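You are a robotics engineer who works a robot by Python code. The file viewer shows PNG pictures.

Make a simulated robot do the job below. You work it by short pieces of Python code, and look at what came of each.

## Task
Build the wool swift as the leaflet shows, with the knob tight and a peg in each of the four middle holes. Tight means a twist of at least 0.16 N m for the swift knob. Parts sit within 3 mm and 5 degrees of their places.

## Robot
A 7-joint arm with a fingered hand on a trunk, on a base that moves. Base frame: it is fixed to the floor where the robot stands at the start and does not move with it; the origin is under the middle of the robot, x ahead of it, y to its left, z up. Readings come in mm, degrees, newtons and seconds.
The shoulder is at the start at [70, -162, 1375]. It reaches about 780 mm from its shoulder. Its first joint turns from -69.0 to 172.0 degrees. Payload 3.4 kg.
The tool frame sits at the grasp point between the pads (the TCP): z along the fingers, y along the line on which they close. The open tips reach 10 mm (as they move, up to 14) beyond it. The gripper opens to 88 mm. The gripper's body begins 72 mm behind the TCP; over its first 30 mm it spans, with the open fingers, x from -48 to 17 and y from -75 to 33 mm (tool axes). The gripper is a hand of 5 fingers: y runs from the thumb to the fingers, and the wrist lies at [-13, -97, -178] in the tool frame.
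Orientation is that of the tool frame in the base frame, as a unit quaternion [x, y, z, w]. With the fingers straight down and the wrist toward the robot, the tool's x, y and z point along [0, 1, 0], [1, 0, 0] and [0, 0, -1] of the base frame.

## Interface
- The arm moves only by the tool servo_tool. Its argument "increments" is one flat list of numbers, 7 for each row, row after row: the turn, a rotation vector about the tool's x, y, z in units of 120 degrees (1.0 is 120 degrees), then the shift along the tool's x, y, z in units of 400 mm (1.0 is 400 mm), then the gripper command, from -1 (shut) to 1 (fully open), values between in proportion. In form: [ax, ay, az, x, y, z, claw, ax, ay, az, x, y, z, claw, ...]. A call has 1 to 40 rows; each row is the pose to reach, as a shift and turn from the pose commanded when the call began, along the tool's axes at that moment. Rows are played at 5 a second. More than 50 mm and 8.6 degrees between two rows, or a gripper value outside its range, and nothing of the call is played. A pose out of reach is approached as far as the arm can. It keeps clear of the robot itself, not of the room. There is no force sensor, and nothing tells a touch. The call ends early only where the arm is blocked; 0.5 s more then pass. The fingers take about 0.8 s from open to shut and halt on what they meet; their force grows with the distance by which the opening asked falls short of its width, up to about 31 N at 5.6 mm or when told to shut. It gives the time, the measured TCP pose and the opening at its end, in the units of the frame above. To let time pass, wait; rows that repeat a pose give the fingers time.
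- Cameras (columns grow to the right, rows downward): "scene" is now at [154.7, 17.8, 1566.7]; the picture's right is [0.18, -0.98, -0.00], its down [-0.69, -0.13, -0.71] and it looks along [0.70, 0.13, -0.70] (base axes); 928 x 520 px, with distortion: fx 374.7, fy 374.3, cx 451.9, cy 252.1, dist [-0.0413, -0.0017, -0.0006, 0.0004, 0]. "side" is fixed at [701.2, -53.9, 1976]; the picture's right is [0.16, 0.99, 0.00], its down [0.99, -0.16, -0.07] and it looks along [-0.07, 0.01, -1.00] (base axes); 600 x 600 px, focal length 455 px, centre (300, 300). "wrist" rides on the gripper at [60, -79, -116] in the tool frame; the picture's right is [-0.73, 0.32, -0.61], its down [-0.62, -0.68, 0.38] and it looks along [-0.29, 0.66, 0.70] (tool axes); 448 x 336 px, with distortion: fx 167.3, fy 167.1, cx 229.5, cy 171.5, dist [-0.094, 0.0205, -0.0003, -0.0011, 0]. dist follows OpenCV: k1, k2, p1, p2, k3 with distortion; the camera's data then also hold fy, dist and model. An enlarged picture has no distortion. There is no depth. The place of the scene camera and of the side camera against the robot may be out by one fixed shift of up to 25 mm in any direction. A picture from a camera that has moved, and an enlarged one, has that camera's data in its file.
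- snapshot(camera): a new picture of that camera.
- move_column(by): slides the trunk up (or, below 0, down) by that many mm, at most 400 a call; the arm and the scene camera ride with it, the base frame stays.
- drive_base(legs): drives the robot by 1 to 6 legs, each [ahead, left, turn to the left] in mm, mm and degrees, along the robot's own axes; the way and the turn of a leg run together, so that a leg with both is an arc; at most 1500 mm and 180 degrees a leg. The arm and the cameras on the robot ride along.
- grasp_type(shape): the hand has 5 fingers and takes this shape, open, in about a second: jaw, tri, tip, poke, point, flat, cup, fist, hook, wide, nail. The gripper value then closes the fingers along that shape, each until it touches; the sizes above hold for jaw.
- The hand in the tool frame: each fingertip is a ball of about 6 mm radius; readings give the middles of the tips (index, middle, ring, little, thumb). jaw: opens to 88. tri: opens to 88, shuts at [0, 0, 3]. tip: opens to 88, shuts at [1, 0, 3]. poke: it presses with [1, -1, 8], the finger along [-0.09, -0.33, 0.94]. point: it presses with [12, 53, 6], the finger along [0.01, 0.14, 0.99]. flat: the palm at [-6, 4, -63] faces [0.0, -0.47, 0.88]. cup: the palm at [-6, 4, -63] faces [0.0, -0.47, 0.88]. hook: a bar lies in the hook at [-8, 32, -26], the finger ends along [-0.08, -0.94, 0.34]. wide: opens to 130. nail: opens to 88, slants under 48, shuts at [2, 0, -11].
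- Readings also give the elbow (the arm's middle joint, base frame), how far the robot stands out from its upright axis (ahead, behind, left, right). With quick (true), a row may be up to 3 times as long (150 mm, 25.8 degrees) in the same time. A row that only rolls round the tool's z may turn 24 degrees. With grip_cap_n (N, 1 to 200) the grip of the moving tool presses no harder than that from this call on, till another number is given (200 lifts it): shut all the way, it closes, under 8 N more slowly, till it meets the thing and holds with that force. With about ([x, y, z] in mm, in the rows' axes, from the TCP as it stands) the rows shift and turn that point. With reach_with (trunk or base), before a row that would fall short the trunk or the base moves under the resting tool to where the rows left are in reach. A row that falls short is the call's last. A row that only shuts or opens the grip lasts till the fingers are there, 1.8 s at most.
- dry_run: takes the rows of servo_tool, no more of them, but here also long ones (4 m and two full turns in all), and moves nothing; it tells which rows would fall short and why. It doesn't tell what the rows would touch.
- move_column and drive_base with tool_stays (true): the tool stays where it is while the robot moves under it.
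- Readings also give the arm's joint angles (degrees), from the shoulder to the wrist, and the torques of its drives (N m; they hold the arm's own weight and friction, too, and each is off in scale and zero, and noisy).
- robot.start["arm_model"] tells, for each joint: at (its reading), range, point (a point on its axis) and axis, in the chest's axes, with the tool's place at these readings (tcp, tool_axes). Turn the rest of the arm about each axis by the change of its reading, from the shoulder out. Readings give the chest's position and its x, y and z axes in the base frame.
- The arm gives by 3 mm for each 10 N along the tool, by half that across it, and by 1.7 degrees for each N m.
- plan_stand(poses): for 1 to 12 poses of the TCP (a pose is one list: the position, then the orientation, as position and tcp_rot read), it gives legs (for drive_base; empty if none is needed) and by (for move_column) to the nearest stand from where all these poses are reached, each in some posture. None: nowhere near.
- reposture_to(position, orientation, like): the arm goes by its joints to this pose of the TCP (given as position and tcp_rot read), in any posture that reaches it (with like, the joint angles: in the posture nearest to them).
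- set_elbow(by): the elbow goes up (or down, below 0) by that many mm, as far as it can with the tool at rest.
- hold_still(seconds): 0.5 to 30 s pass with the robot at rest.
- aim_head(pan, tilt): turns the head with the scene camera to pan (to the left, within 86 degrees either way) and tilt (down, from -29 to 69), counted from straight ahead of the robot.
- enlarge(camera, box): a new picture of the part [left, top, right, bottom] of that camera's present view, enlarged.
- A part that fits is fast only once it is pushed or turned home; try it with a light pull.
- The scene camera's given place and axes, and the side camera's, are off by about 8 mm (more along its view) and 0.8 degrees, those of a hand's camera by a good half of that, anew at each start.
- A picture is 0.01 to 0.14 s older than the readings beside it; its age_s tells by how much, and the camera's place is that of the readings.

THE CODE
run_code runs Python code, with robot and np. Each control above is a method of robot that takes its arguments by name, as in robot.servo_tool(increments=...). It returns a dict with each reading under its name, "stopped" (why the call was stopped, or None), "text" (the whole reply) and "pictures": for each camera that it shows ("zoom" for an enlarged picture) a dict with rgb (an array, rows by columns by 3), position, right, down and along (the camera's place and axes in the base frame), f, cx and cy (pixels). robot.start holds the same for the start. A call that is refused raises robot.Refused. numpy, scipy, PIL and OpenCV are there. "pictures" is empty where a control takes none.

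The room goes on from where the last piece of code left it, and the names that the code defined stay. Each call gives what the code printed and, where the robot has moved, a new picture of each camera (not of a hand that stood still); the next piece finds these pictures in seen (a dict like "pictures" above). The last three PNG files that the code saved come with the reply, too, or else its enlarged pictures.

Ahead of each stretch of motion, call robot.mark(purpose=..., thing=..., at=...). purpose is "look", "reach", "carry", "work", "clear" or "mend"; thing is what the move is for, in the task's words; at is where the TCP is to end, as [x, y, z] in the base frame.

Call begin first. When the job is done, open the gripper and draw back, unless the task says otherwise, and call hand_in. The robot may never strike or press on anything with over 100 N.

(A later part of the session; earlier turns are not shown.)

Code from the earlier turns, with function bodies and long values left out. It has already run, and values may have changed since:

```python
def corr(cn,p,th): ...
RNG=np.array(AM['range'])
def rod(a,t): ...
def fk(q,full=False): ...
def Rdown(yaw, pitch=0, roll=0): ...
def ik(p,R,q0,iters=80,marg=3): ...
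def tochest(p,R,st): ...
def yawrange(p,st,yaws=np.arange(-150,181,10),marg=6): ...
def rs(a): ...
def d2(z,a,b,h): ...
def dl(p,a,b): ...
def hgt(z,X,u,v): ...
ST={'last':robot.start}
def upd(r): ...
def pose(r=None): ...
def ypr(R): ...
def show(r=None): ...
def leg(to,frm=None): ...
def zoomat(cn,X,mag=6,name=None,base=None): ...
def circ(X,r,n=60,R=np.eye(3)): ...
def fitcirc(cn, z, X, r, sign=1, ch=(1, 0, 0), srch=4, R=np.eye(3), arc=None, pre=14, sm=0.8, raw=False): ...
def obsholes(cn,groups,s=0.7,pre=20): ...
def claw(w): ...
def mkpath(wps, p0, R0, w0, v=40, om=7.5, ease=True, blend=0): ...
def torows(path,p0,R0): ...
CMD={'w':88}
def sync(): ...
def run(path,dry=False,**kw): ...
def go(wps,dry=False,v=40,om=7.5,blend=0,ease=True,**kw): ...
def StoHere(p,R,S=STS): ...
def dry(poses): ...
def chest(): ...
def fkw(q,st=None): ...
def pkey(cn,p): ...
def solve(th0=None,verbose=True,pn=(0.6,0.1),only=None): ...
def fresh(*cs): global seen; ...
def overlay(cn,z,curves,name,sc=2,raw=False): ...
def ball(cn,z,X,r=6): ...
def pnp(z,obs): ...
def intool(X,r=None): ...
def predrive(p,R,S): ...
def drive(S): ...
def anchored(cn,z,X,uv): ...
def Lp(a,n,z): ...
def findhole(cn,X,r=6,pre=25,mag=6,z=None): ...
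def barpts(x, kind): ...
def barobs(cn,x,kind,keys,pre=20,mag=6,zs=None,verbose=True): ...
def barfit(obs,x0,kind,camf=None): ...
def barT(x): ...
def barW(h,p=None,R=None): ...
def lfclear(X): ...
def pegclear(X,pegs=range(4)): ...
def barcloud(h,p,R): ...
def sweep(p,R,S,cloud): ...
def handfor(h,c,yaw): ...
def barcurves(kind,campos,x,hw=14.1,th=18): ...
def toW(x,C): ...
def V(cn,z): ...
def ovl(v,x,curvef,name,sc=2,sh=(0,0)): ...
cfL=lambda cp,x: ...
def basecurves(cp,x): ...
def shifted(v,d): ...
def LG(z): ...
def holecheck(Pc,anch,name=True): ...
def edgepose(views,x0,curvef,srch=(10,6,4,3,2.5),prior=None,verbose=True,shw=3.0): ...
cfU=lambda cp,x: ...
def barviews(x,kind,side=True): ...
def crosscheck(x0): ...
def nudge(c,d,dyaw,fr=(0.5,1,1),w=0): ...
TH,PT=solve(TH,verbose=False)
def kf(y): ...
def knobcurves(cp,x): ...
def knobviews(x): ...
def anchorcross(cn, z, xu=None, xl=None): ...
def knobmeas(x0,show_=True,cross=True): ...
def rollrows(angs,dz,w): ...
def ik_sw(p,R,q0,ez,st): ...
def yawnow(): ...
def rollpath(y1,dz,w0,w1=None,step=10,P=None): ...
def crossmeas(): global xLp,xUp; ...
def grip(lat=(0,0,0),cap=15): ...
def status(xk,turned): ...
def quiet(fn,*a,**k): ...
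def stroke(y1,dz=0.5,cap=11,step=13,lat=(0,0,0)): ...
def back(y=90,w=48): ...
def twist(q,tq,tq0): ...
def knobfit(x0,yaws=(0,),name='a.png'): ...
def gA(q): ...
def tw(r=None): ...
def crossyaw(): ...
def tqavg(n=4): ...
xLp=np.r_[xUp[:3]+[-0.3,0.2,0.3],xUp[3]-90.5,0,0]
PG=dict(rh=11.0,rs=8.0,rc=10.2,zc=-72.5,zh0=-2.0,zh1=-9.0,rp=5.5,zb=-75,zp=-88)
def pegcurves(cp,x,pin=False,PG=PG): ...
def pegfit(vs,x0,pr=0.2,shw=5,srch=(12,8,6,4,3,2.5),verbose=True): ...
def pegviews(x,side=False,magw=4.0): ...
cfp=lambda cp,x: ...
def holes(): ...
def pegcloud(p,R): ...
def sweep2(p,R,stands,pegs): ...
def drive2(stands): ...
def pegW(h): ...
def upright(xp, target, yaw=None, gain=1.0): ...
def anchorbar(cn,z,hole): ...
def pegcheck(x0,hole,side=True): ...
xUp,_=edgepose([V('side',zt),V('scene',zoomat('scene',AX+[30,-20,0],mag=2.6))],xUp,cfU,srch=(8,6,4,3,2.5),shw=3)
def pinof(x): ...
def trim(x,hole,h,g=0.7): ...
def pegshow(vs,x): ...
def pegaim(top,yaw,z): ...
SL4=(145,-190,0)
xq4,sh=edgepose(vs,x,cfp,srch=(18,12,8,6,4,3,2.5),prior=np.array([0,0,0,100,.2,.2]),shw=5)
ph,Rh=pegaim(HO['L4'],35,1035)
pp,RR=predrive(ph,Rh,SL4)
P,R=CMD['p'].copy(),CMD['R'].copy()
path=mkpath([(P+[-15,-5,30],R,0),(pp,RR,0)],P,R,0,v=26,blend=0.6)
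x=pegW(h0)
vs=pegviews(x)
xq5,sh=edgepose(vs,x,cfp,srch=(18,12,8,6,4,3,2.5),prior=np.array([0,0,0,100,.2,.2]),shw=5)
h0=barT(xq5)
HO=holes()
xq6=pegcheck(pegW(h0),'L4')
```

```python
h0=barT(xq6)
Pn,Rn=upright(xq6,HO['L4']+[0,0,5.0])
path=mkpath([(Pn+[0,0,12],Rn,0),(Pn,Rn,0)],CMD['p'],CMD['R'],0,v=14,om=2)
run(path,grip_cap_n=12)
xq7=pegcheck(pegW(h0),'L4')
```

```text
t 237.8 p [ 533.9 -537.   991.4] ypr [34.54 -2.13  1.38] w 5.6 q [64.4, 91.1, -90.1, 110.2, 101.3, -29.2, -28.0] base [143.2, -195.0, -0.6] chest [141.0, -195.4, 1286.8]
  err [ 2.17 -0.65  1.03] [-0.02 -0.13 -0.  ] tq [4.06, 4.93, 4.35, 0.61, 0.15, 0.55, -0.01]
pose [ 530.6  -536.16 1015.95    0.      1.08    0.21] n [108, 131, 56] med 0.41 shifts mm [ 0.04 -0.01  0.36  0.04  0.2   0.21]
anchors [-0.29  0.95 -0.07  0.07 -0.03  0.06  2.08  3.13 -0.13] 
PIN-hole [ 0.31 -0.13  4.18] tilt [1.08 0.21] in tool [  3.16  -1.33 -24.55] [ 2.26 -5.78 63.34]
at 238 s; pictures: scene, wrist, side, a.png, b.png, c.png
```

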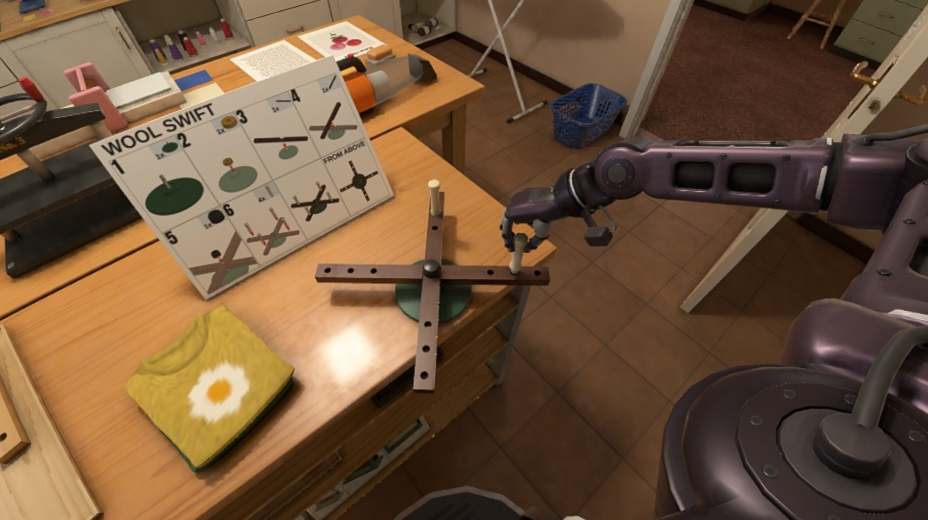

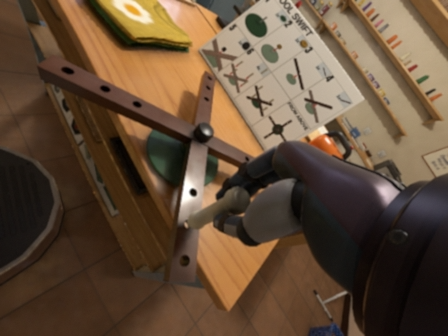

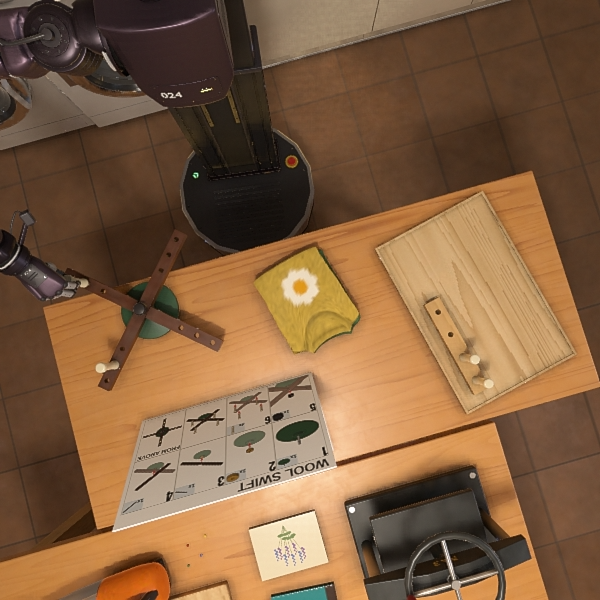

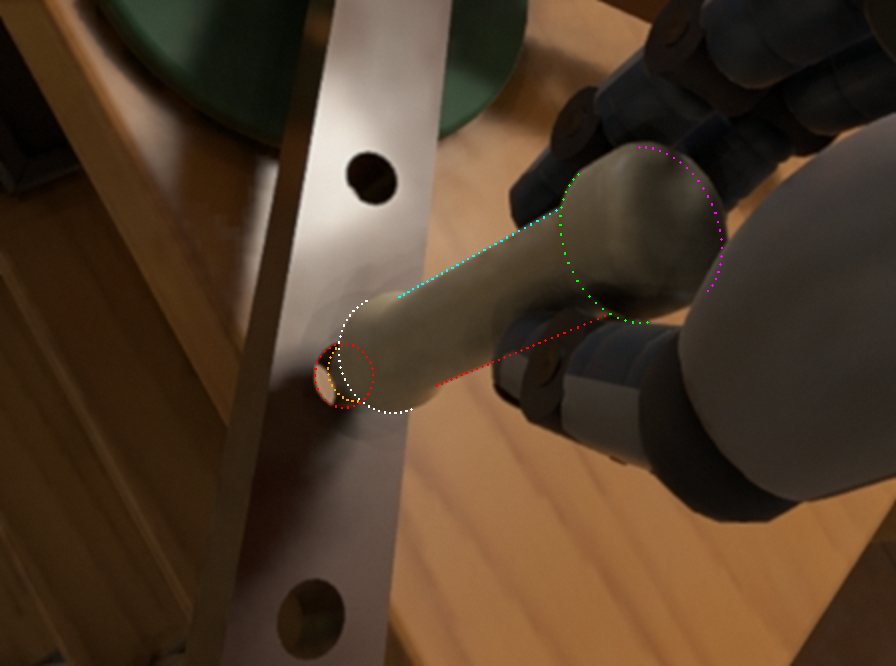

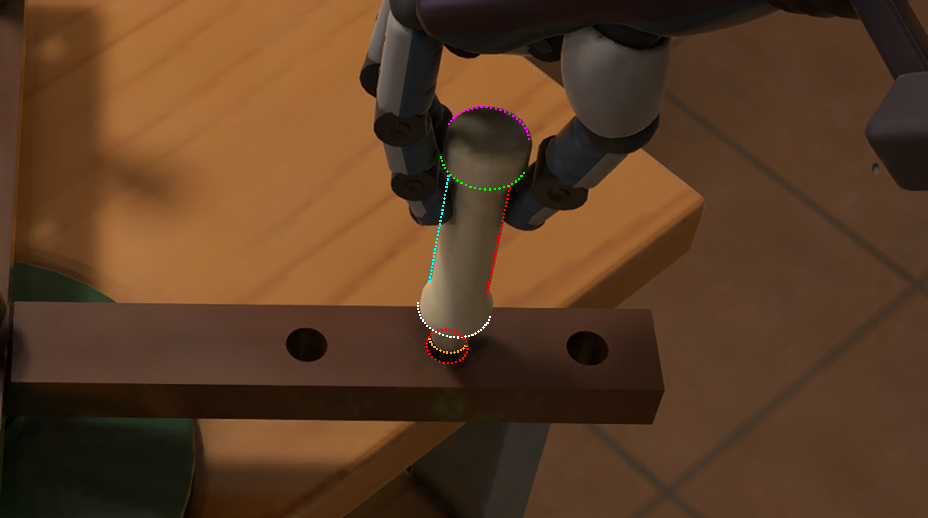

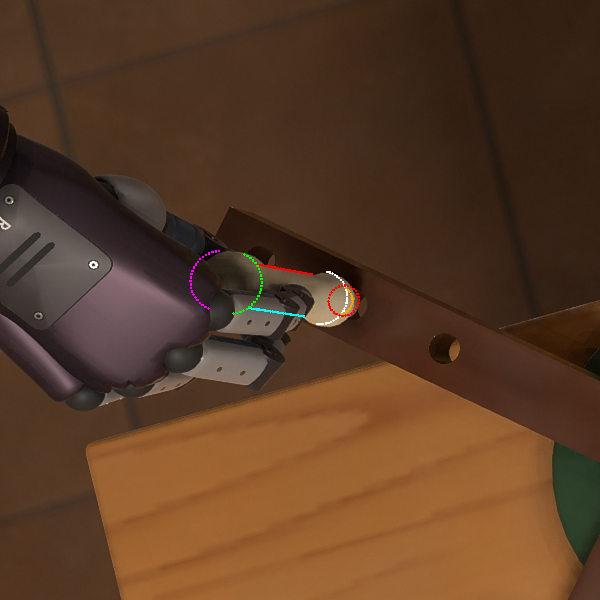

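```python
def anchorbar(cn,z,hole):
    xb=xUp if hole[0]=='U' else xLp; cf=cfU if hole[0]=='U' else cfL
    c=corr(cn,z,TH); x,sh=edgepose([(c,z['rgb'])],xb,cf,srch=(14,10,6,4,3,2.5) if cn=='wrist' else (5,4,3,2.5),prior=np.array([1000.]*6),shw=0.1,verbose=False)
    dist=(HO[hole]-c['position'])@c['along']; mv=-(sh[0,0]*c['right']+sh[0,1]*c['down'])*dist/c['f']; c['position']=c['position']+mv
    return (c,z['rgb']),mv
xq7=pegcheck(xq7,'L4')
```

```text
pose [ 529.68 -535.66 1017.33    0.      0.87   -0.02] n [118, 130, 96] med 0.42 shifts mm [ 0.11  0.18 -0.01  0.22  0.04  0.14]
anchors [-0.28  0.91 -0.07  0.01 -0.03  0.02  0.09  0.2  -0.01] 
PIN-hole [-0.28  0.01  5.55] tilt [ 0.87 -0.02] in tool [  4.12  -1.76 -25.92] [ 2.75 -6.13 61.96]
at 238 s; pictures: a.png, b.png, c.png
```

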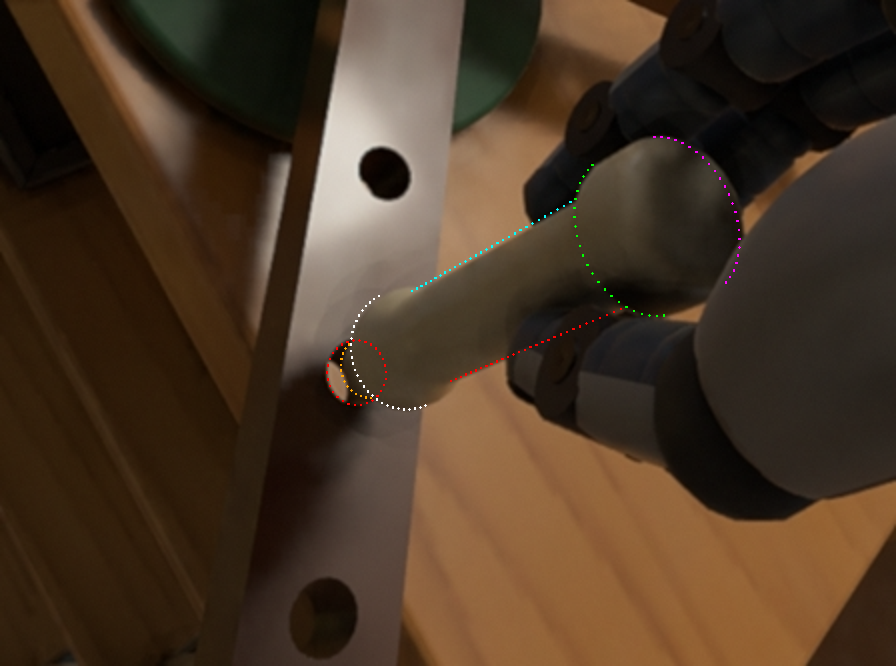

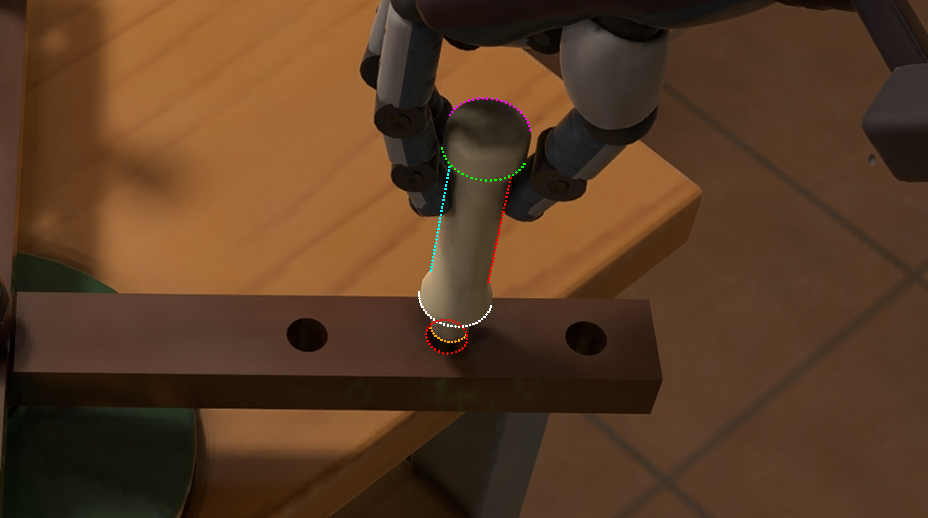

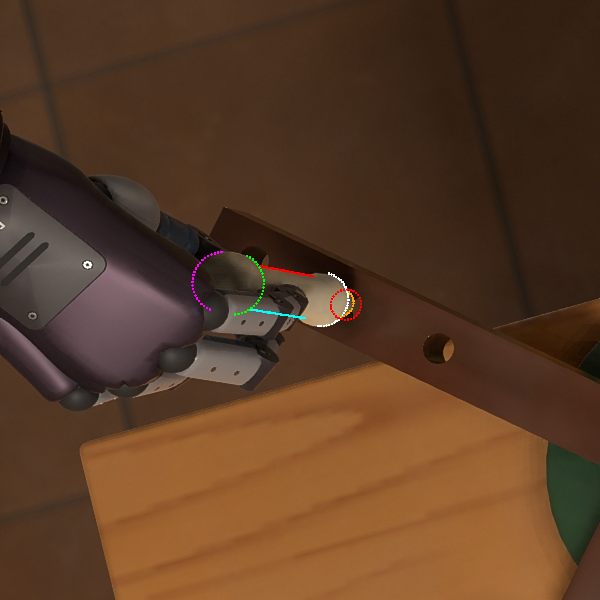

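```python
h0=barT(xq7)
P,R=CMD['p'].copy(),CMD['R'].copy(); d=np.array([0.15,0,0])
run([(P+d+[0,0,-z],R,0) for z in (2.5,5,7.5,10)],grip_cap_n=12)
print(tw())
xq8=pegcheck(pegW(h0),'L4')
```

```text
t 239.1 p [ 533.3 -538.   981.5] ypr [34.54 -2.13  1.38] w 5.8 q [63.2, 90.2, -91.0, 109.1, 101.9, -27.4, -29.4] base [143.2, -195.0, -0.6] chest [140.9, -195.3, 1286.8]
  err [ 1.42 -1.65  1.13] [-0.02 -0.13 -0.  ] tq [4.24, 4.41, 4.59, 0.47, 0.11, 0.47, 0.03]
(-0.006, array([ 0., -0.,  0.]))
pose [ 528.78 -536.86 1006.38    0.      0.27    0.57] n [108, 119, 80] med 0.44 shifts mm [0.   0.21 0.   0.19 0.02 0.25]
anchors [-0.49  1.66 -0.11  0.08 -0.01  0.06  0.05  0.18 -0.  ] 
PIN-hole [-0.25 -0.28 -5.4 ] tilt [0.27 0.57] in tool [  4.1   -2.15 -24.88] [ 2.95 -5.25 63.05]
at 239 s; pictures: scene, wrist, side, a.png, b.png, c.png
```

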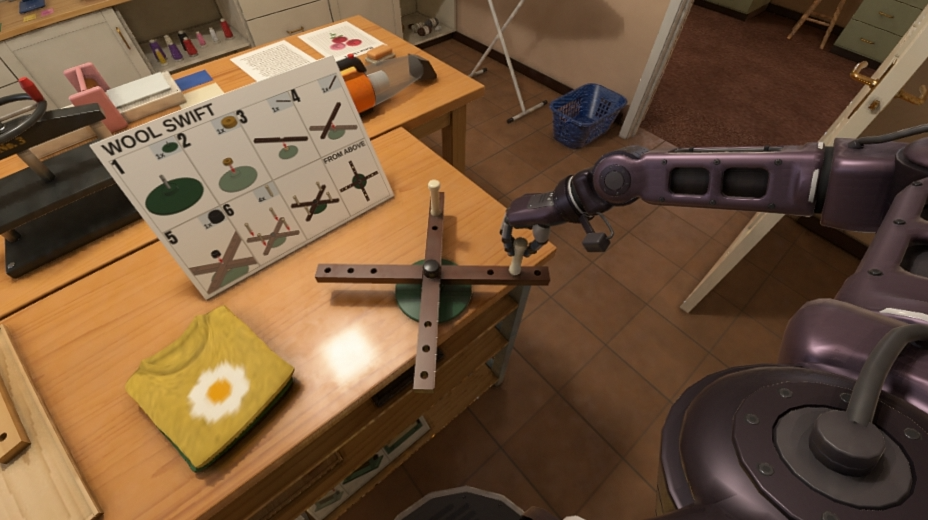

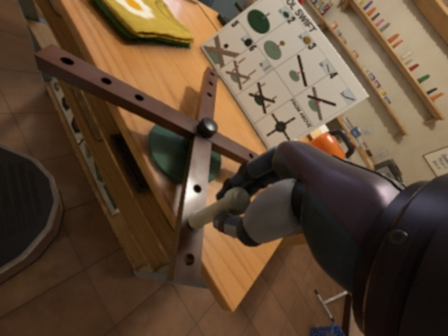

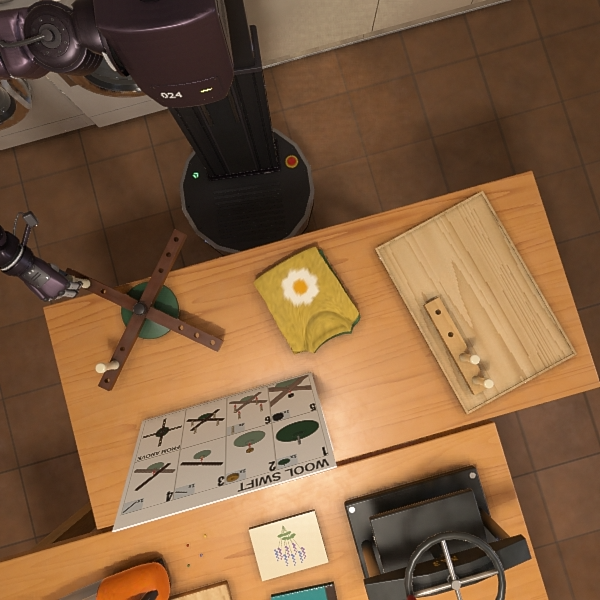

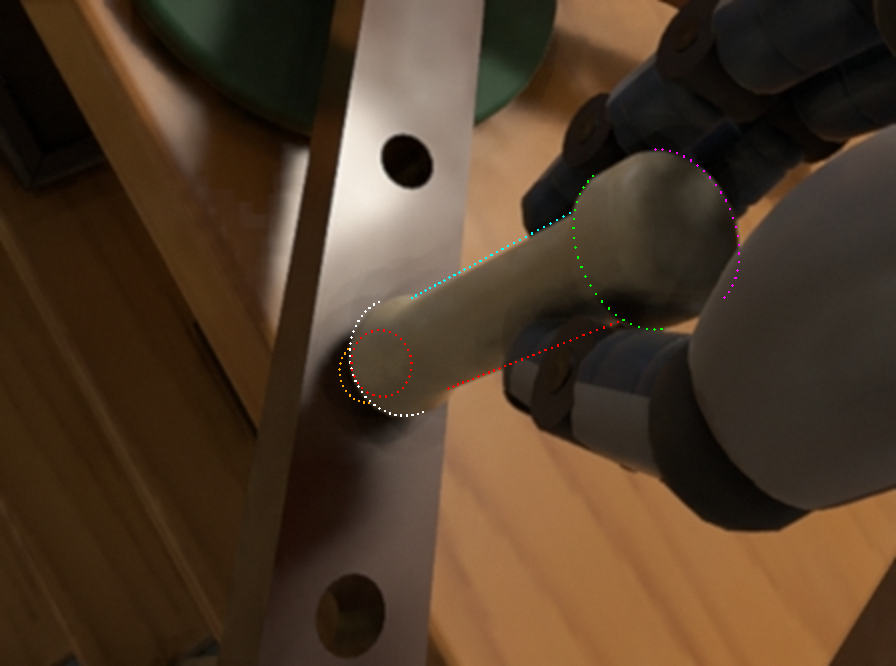

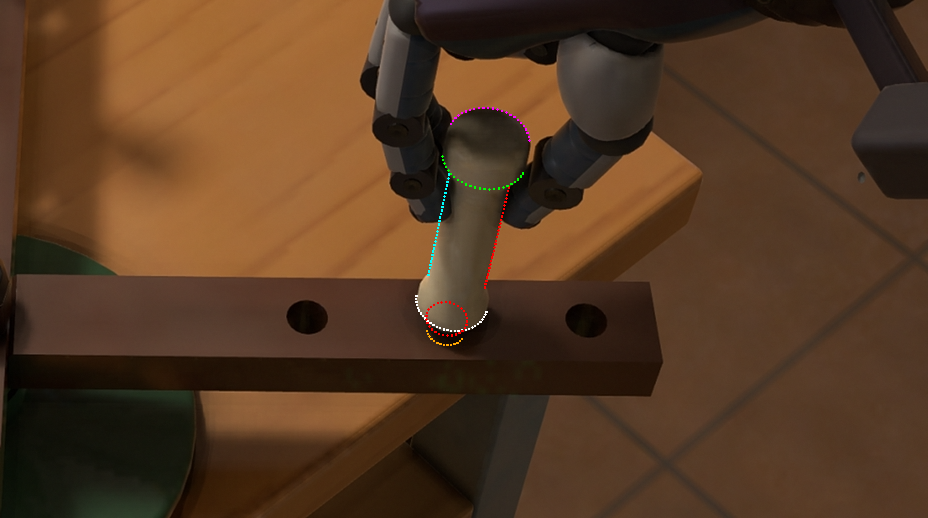

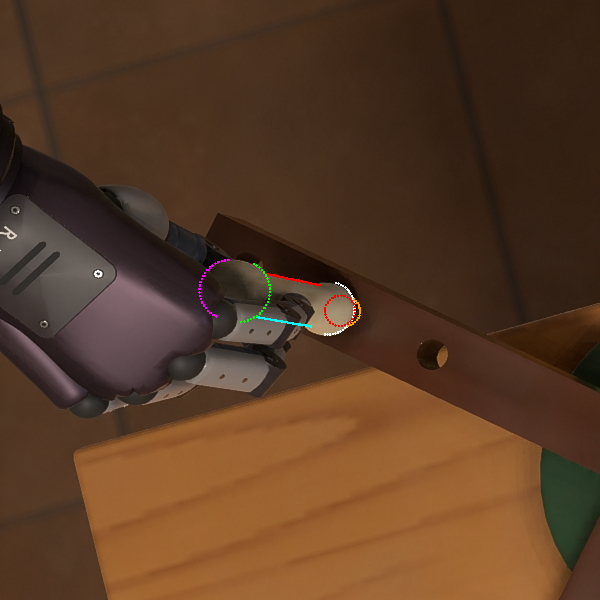

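```python
h0=barT(xq8)
P,R=CMD['p'].copy(),CMD['R'].copy()
run([(P+[0,0,-z],R,0) for z in (3,6.5,9.2)],grip_cap_n=12)
print(tw())
xq9=pegcheck(pegW(h0),'L4')
```

```text
t 240.3 p [ 532.6 -536.1  971.5] ypr [34.54 -2.13  1.38] w 6.2 q [62.3, 89.6, -91.6, 108.7, 101.6, -25.9, -29.6] base [143.2, -195.0, -0.6] chest [140.9, -195.4, 1286.8]
  err [0.72 0.25 0.33] [-0.02 -0.13 -0.  ] tq [4.26, 4.52, 4.4, 0.86, 0.09, 0.48, 0.05]
(0.03, array([-0.2, -0.1,  0.1]))
pose [ 528.65 -535.65  999.08   -0.      0.57    0.07] n [109, 118, 82] med 0.42 shifts mm [ 0.03  0.17 -0.02  0.11  0.    0.12]
anchors [ 0.74  1.01  1.03  0.78 -0.29  0.63  0.32 -0.26 -0.02] 
PIN-hole [ -0.85   0.16 -12.71] tilt [0.57 0.07] in tool [  3.28  -1.98 -27.6 ] [ 1.75 -5.89 60.3 ]
at 240 s; pictures: scene, wrist, side, a.png, b.png, c.png
```

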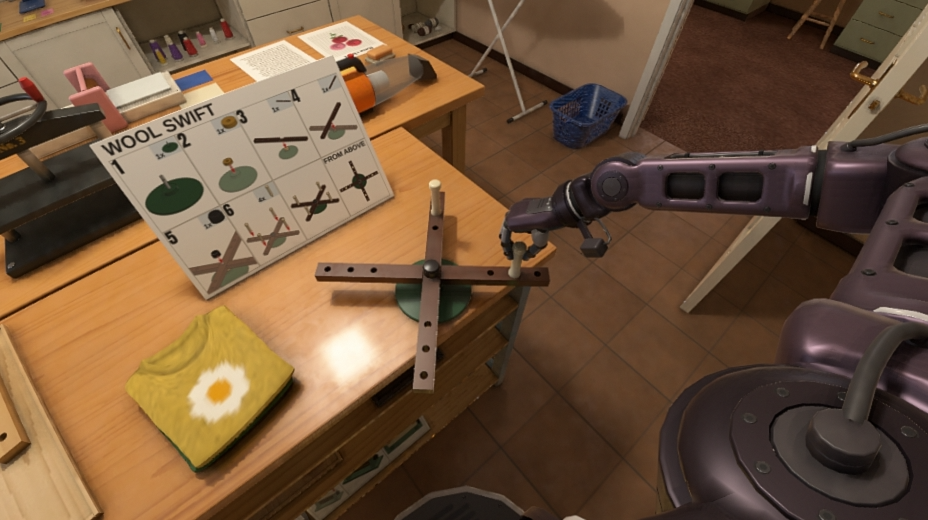

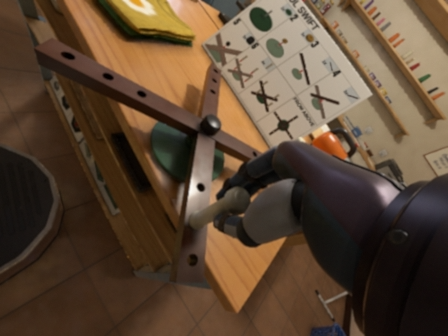

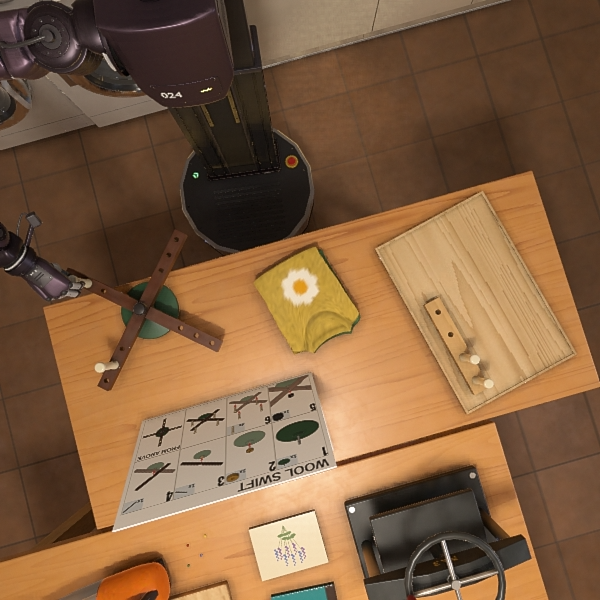

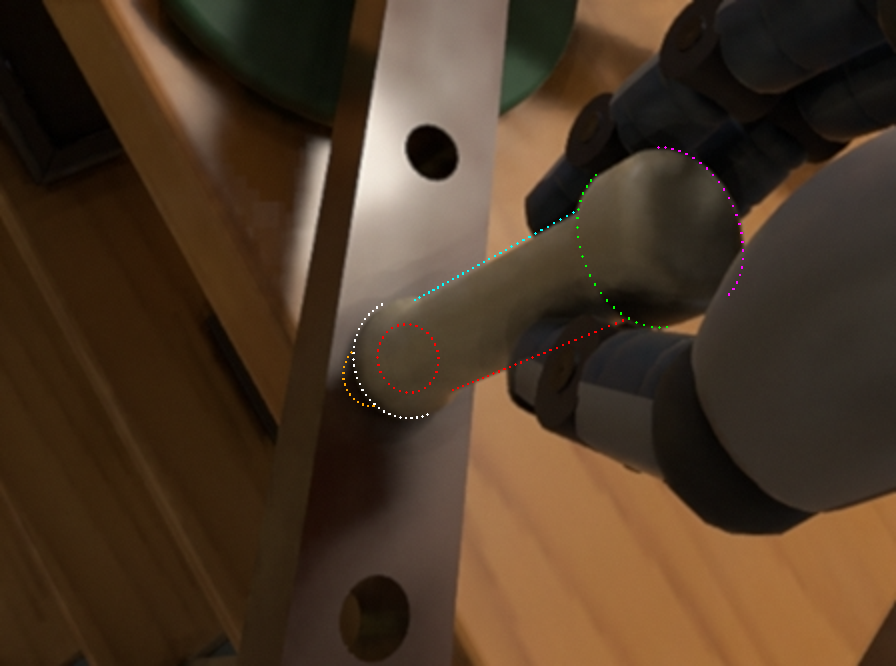

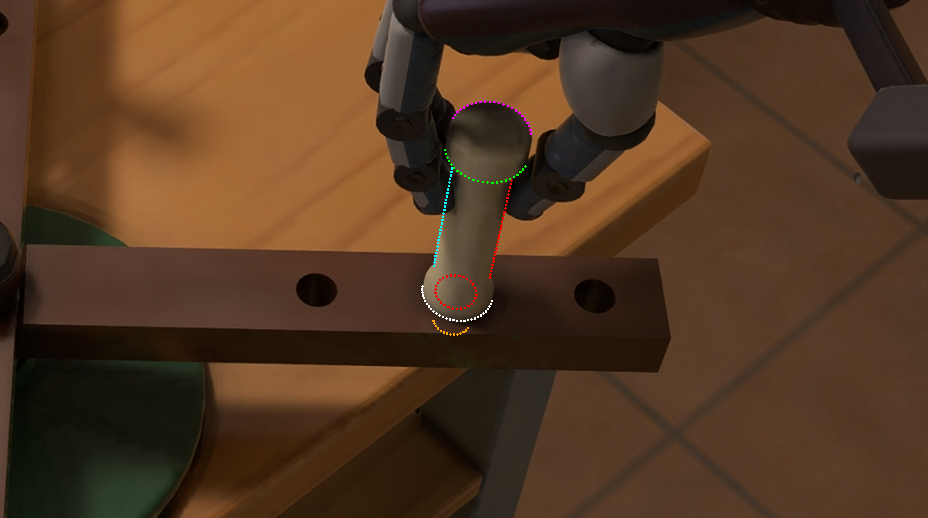

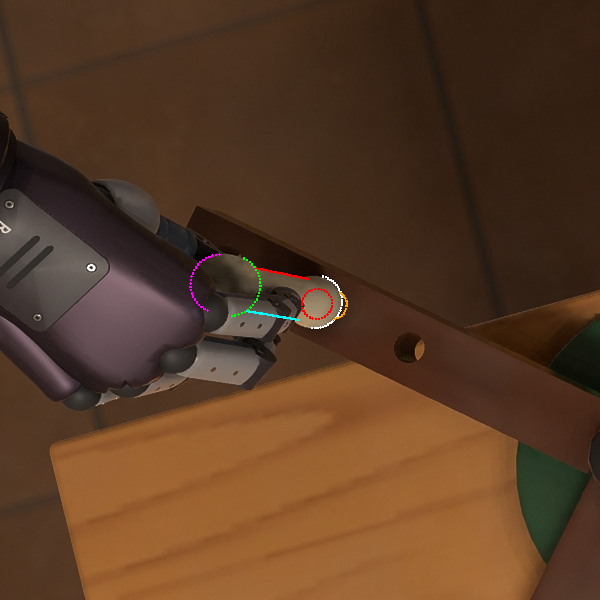

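```python
q0=[62.8, 69.3, -87.3, 69.3, 122.5, -38.3, -56.2]
print(RNG)
for k in (2,3):
  for S in [(145,160,50),(150,200,50),(145,230,60),(140,260,70)]:
    out=[]
    for yaw in (50,60,70,80,90):
        ok=[]
        for z in (937,1045):
            p,R=pegaim(PT[f'peg{k}'],yaw,z); q,o=ik(*tochest(p,R,(*S,1285.7)),q0); ok.append(f'{q[3]:.0f}' if o else '--')
        out.append(f'{yaw}:'+'/'.join(ok))
    print(k,S,round(abs(dl(np.array([S[0],S[1],0.]),np.array([414.56,564,0]),np.array([558.7,-677.7,0])))-261),out)
```

```text
[[ -66.  170.]
 [ -23.  147.]
 [-147.  147.]
 [   2.  144.]
 [-164.  164.]
 [ -81.   81.]
 [-172.  172.]]
2 (145, 160, 50) 53 ['50:66/76', '60:60/71', '70:53/65', '80:44/58', '90:29/49']
2 (150, 200, 50) 44 ['50:71/81', '60:65/76', '70:59/70', '80:50/63', '90:40/55']
2 (145, 230, 60) 45 ['50:73/83', '60:68/78', '70:61/72', '80:53/65', '90:43/57']
2 (140, 260, 70) 47 ['50:71/80', '60:64/75', '70:--/68', '80:--/61', '90:--/53']
3 (145, 160, 50) 53 ['50:29/48', '60:--/39', '70:--/21', '80:--/--', '90:--/--']
3 (150, 200, 50) 44 ['50:41/56', '60:28/48', '70:--/37', '80:--/--', '90:--/--']
3 (145, 230, 60) 45 ['50:47/60', '60:36/52', '70:--/42', '80:--/26', '90:--/--']
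3 (140, 260, 70) 47 ['50:44/58', '60:31/49', '70:--/38', '80:--/--', '90:--/--']
at 240 s; pictures: none, as the robot has not moved
```

```python
ST2=(150,200,50)
pp,RR=predrive(*pegaim(PT['peg2'],75,1045),ST2); print(pp,ypr(RR))
for st in ([ST2],[(140,0,25),ST2],[(125,0,25),ST2]):
    print(st,sweep2(pp,RR,st,[2,3]),[np.round(leg(s,f)) for s,f in zip(st,[None]+st[:-1])])
P,R=CMD['p'].copy(),CMD['R'].copy()
path=[(P+[0,0,0.5],R,47),(P+[0,0,1],R,47)]+mkpath([(P+[0,0,62],R,47),(pp,RR,47)],P,R,47,v=32,blend=0.7)
for a in path: print(a[0],a[2])
r=run(path,dry=True)
```

```text
[ 658.35 -654.62 1045.  ] [24.4  0.   0. ]
[(150, 200, 50)] [ 3.13 19.6  21.97] [array([177., 368.,  51.])]
[(140, 0, 25), (150, 200, 50)] [31.31 19.6  43.14] [array([ 38., 193.,  26.]), array([131., 154.,  25.])]
[(125, 0, 25), (150, 200, 50)] [39.83 19.6  43.77] [array([ 24., 196.,  26.]), array([143., 145.,  25.])]
[ 531.88 -536.35  971.67] 47
[ 531.88 -536.35  972.17] 47
[ 531.88 -536.35  987.36] 47.0
[ 532.4  -536.84 1016.14] 47.0
[ 542.46 -546.26 1032.71] 47.0
[ 562.87 -565.33 1036.07] 47.0
[ 584.32 -585.4  1038.07] 47.0
[ 605.78 -605.46 1040.08] 47.0
[ 627.23 -625.52 1042.09] 47.0
[ 648.69 -645.59 1044.1 ] 47.0
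[ 658.35 -654.62 1045.  ] 47.0
11 rows: every row is in reach
fingertips at the last pose, as now bent (base frame): [[664.0, -645.0, 1041.0], [666.0, -660.0, 1042.0], [665.0, -676.0, 1100.0], [669.0, -685.0, 1104.0], [648.0, -661.0, 1043.0]]
at 240 s; pictures: scene, wrist, side
```

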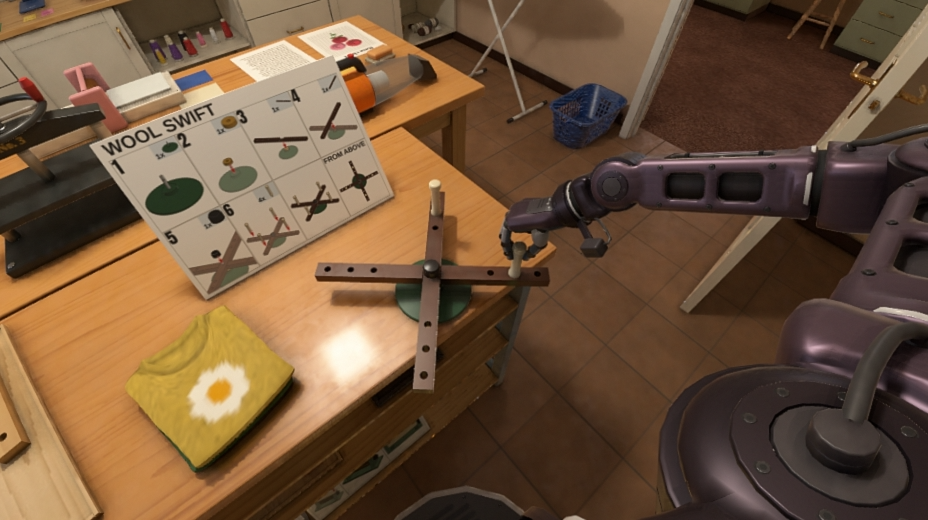

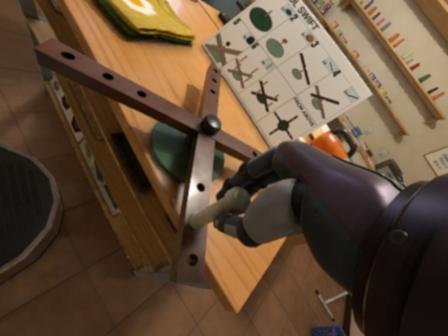

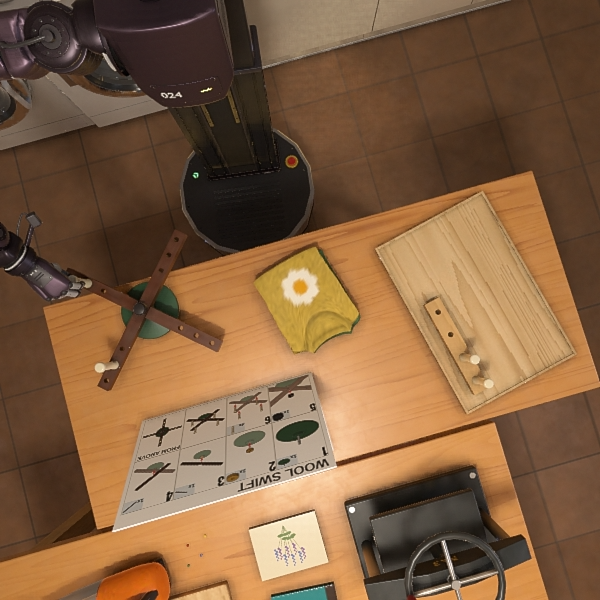

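```python
robot.mark(purpose='clear',thing='second peg',at=[float(a) for a in pp])
run(path)
xL4=pegcheck(np.r_[HO['L4']+[0,0,75],0,0,0],'L4')
p_,R_=pose()
for st in ([(125,0,25),ST2],[(130,50,22),ST2],[(130,30,15),ST2],[(130,80,25),ST2],[(120,50,25),ST2]):
    print(st,sweep2(p_,R_,st,[2,3]),[np.round(leg(s,f)) for s,f in zip(st,[None]+st[:-1])])
```

```text
t 244.0 p [ 661.  -655.8 1045.8] ypr [24.49 -0.32  0.34] w 47.1 q [72.7, 71.7, -79.1, 64.4, 112.1, -52.8, -42.5] base [143.2, -195.0, -0.6] chest [140.8, -194.7, 1289.2]
  err [ 2.65 -1.18  0.8 ] [ 0.45 -0.15  0.1 ] tq [8.9, 3.67, 4.36, 0.32, 0.21, 0.48, 0.05]
pose [ 528.38 -535.9   998.91   -0.      0.2     0.33] n [18, 125, 130] med 0.25 shifts mm [ 0.17  0.11 -0.03  0.1   0.02 -0.08]
anchors [ 0.11 -0.44  0.1   0.53 -0.12  0.4   0.57 -0.02 -0.04] 
PIN-hole [ -0.55   0.31 -12.87] tilt [0.2  0.33] in tool [163.81 -71.24  47.47] [163.88 -71.81 135.47]
[(125, 0, 25), (150, 200, 50)] [38.09 20.35 43.77] [array([ 24., 196.,  26.]), array([143., 145.,  25.])]
[(130, 50, 22), (150, 200, 50)] [43.16 20.35 43.77] [array([ 33., 245.,  23.]), array([105., 111.,  28.])]
[(130, 30, 15), (150, 200, 50)] [36.17 20.35 43.02] [array([ 15., 226.,  16.]), array([110., 135.,  35.])]
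[(130, 80, 25), (150, 200, 50)] [49.18 20.35 43.77] [array([ 46., 274.,  26.]), array([90., 84., 25.])]
[(120, 50, 25), (150, 200, 50)] [50.27 20.35 43.77] [array([ 29., 246.,  26.]), array([116., 102.,  25.])]
at 244 s; pictures: scene, wrist, side, a.png, b.png, c.png
```

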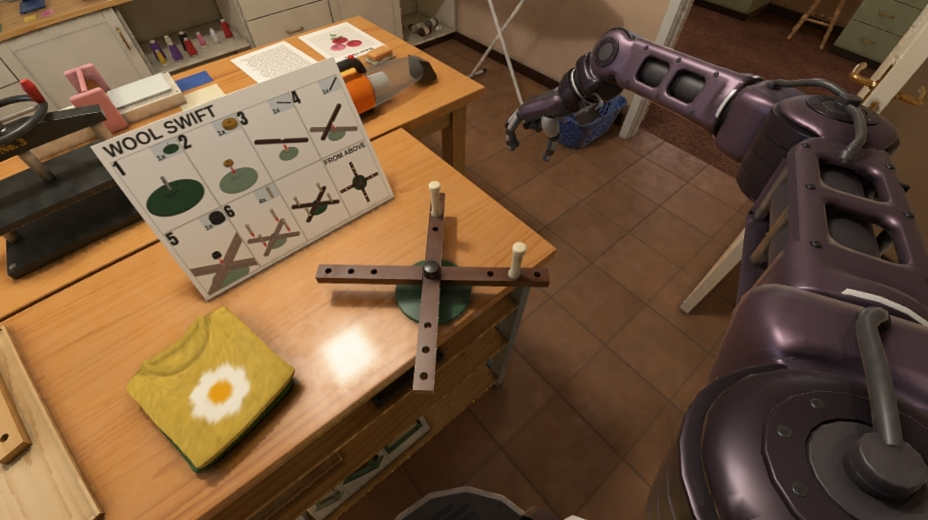

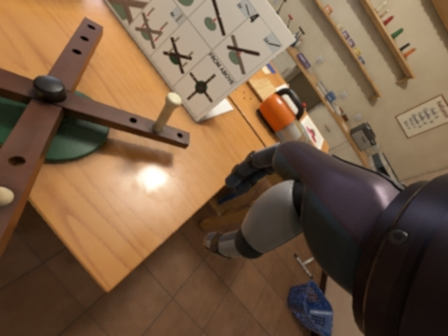

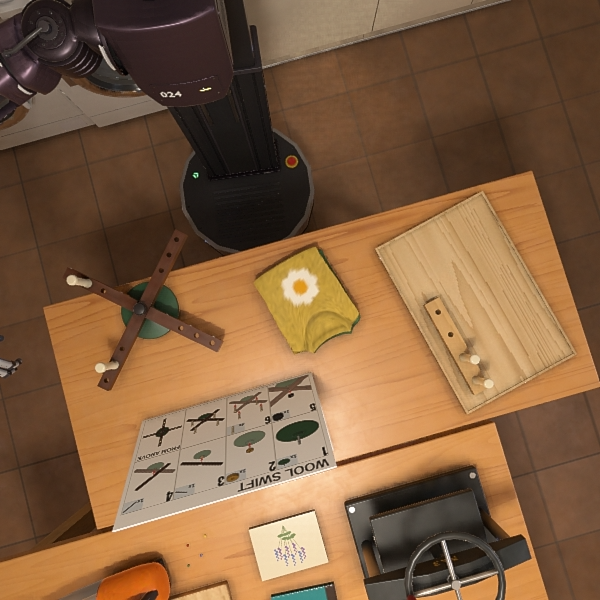

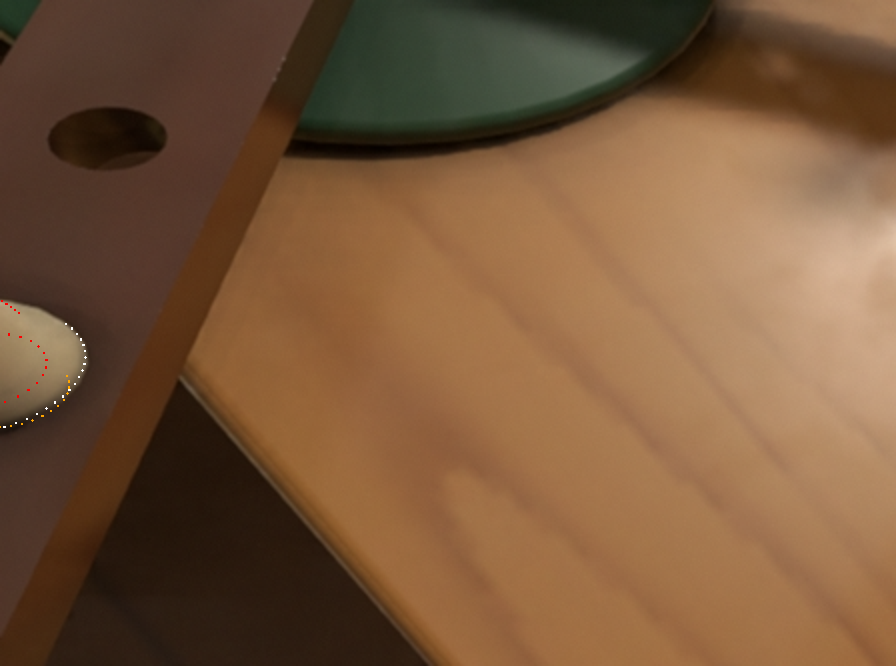

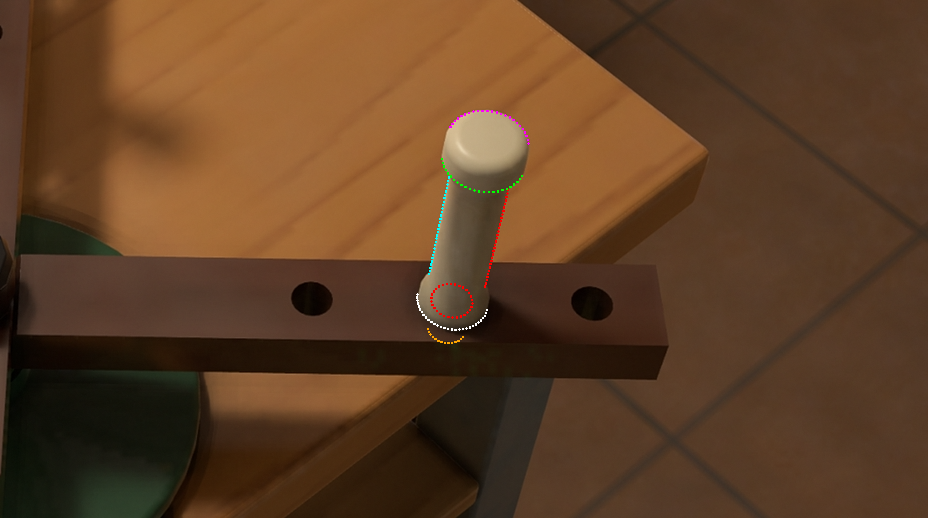

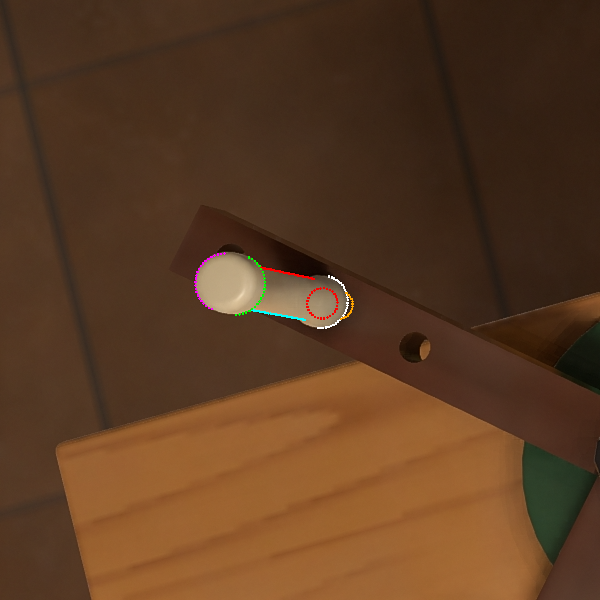

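```python
robot.mark(purpose='reach',thing='third peg',at=[832.,306.,937.4])
drive2([(120,50,25),ST2]); CMD['w']=47
fresh('wrist','scene','side')
x0=np.r_[PT['peg2']+[-1,0,0],0,0,0]
vs=pegviews(x0); xq,sh=pegfit(vs,x0,pr=2,srch=(24,16,12,8,6,4,3,2.5))
pegshow(vs,xq); print(xq,intool(xq[:3]))
```

```text
t 247.4 p [ 837.5  305.7 1044.9] ypr [74.83 -0.23  0.03] w 47.1 q [72.7, 71.9, -79.3, 64.9, 111.6, -52.4, -42.0] base [150.6, 199.6, 50.0] chest [151.4, 197.5, 1289.6]
pose [826.46 302.81 964.9    0.     0.26  -0.  ] n [103, 106] med 0.44 shifts mm [-0.18  0.18 -0.14 -0.2 ]
[826.46 302.81 964.9    0.     0.26  -0.  ] [ 9.85 -6.   79.98]
at 247 s; pictures: scene, wrist, side, a.png, b.png
```

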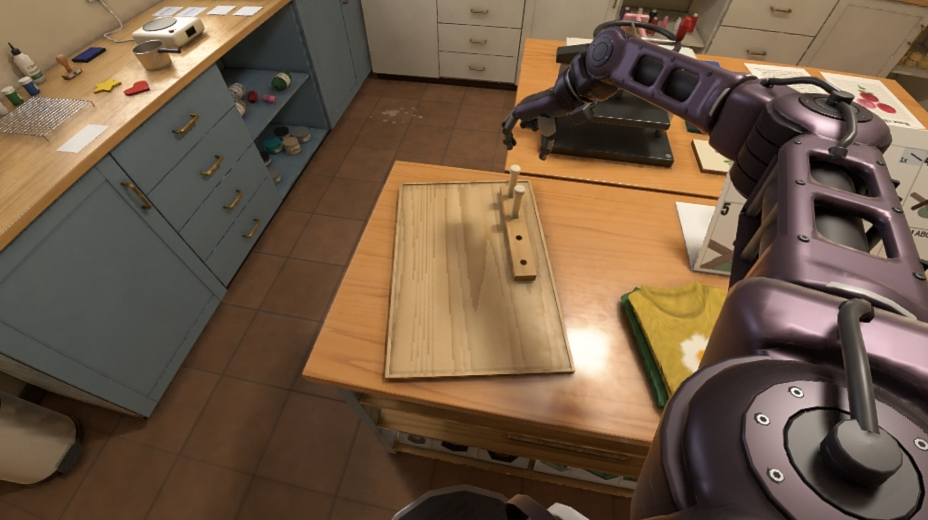

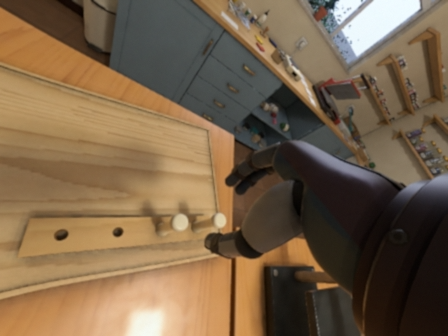

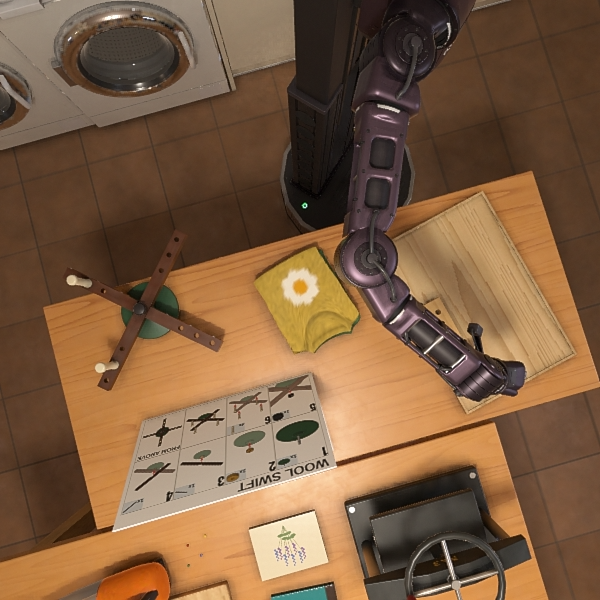

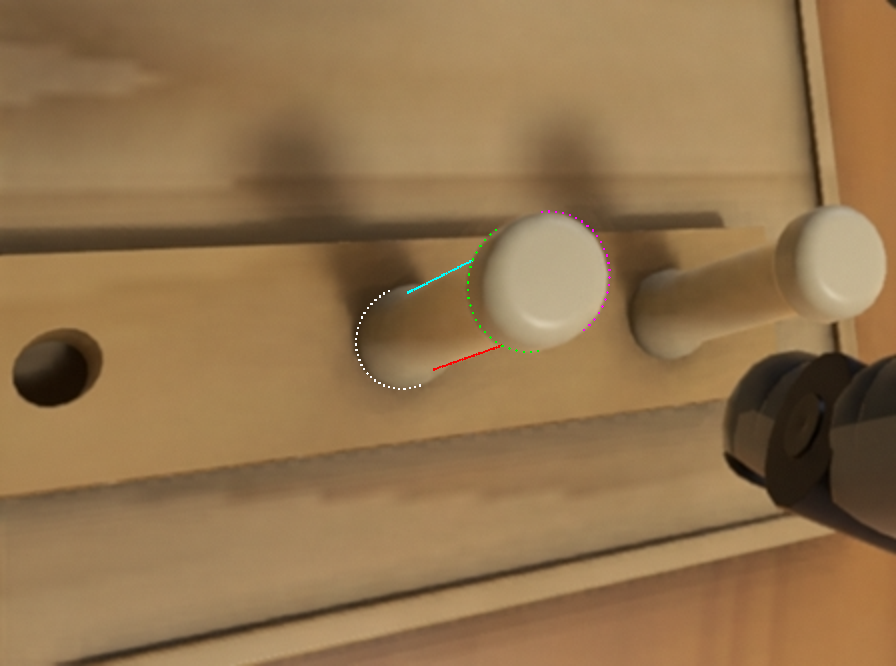

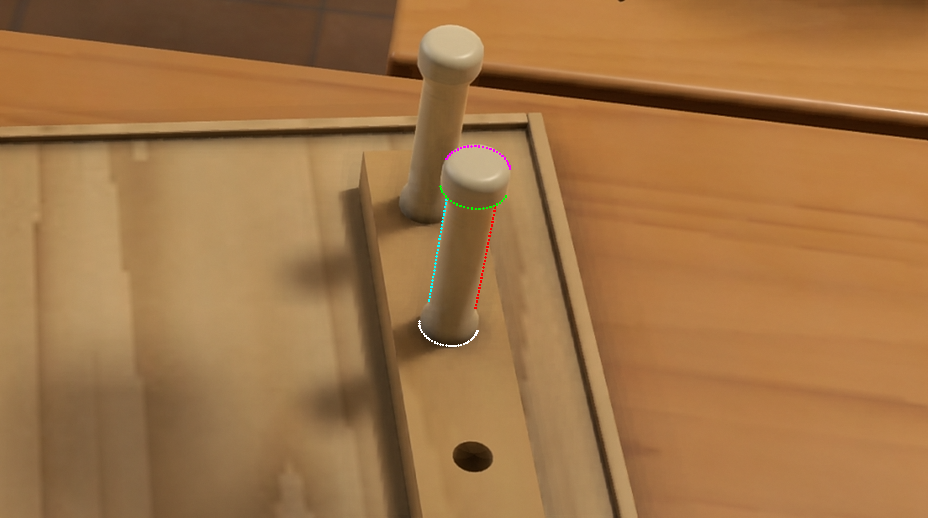

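```python
def pegaim(top,yaw,z):
    R=Rdown(yaw); p=np.array(top,float)-R@np.array([2.0,-3.3,0]); p[2]=z; return p,R
pg,Rg=pegaim(xq[:3]+[0.5,0,0],75,937.6); print(pg)
path=mkpath([(np.r_[pg[:2],990],Rg,47),(pg,Rg,47)],CMD['p'],CMD['R'],47,v=26)
r=run(path,dry=True)
if 'every row is in reach' in r['text']:
    run(path)
    fresh('wrist','scene')
    vs=pegviews(xq); xq2,sh=pegfit(vs,xq,pr=2); pegshow(vs,xq2); print(xq2,intool(xq2[:3]),intool(pinof(xq2)))
```

```text
[829.75 305.48 937.6 ]
6 rows: every row is in reach
fingertips at the last pose, as now bent (base frame): [[830.0, 334.0, 934.0], [844.0, 331.0, 934.0], [848.0, 293.0, 984.0], [858.0, 289.0, 989.0], [822.0, 275.0, 934.0]]
t 249.1 p [830.1 299.8 935.6] ypr [74.83 -0.34  0.05] w 47.1 q [56.3, 65.8, -76.1, 56.5, 120.3, -41.4, -55.0] base [150.6, 199.7, 50.0] chest [151.4, 197.0, 1289.6]
  err [ 0.35 -5.68 -2.  ] [ 0.34 -0.04 -0.17] tq [8.64, 6.75, 3.73, 0.23, 0.21, 0.39, 0.06]
pose [827.66 302.64 964.56   0.     0.36  -0.03] n [104, 118] med 0.43 shifts mm [ 0.43  0.26 -0.33  0.34]
[827.66 302.64 964.56   0.     0.36  -0.03] [  3.12   2.28 -28.94] [ 3.58  1.56 59.05]
at 249 s; pictures: scene, wrist, side, a.png, b.png
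```

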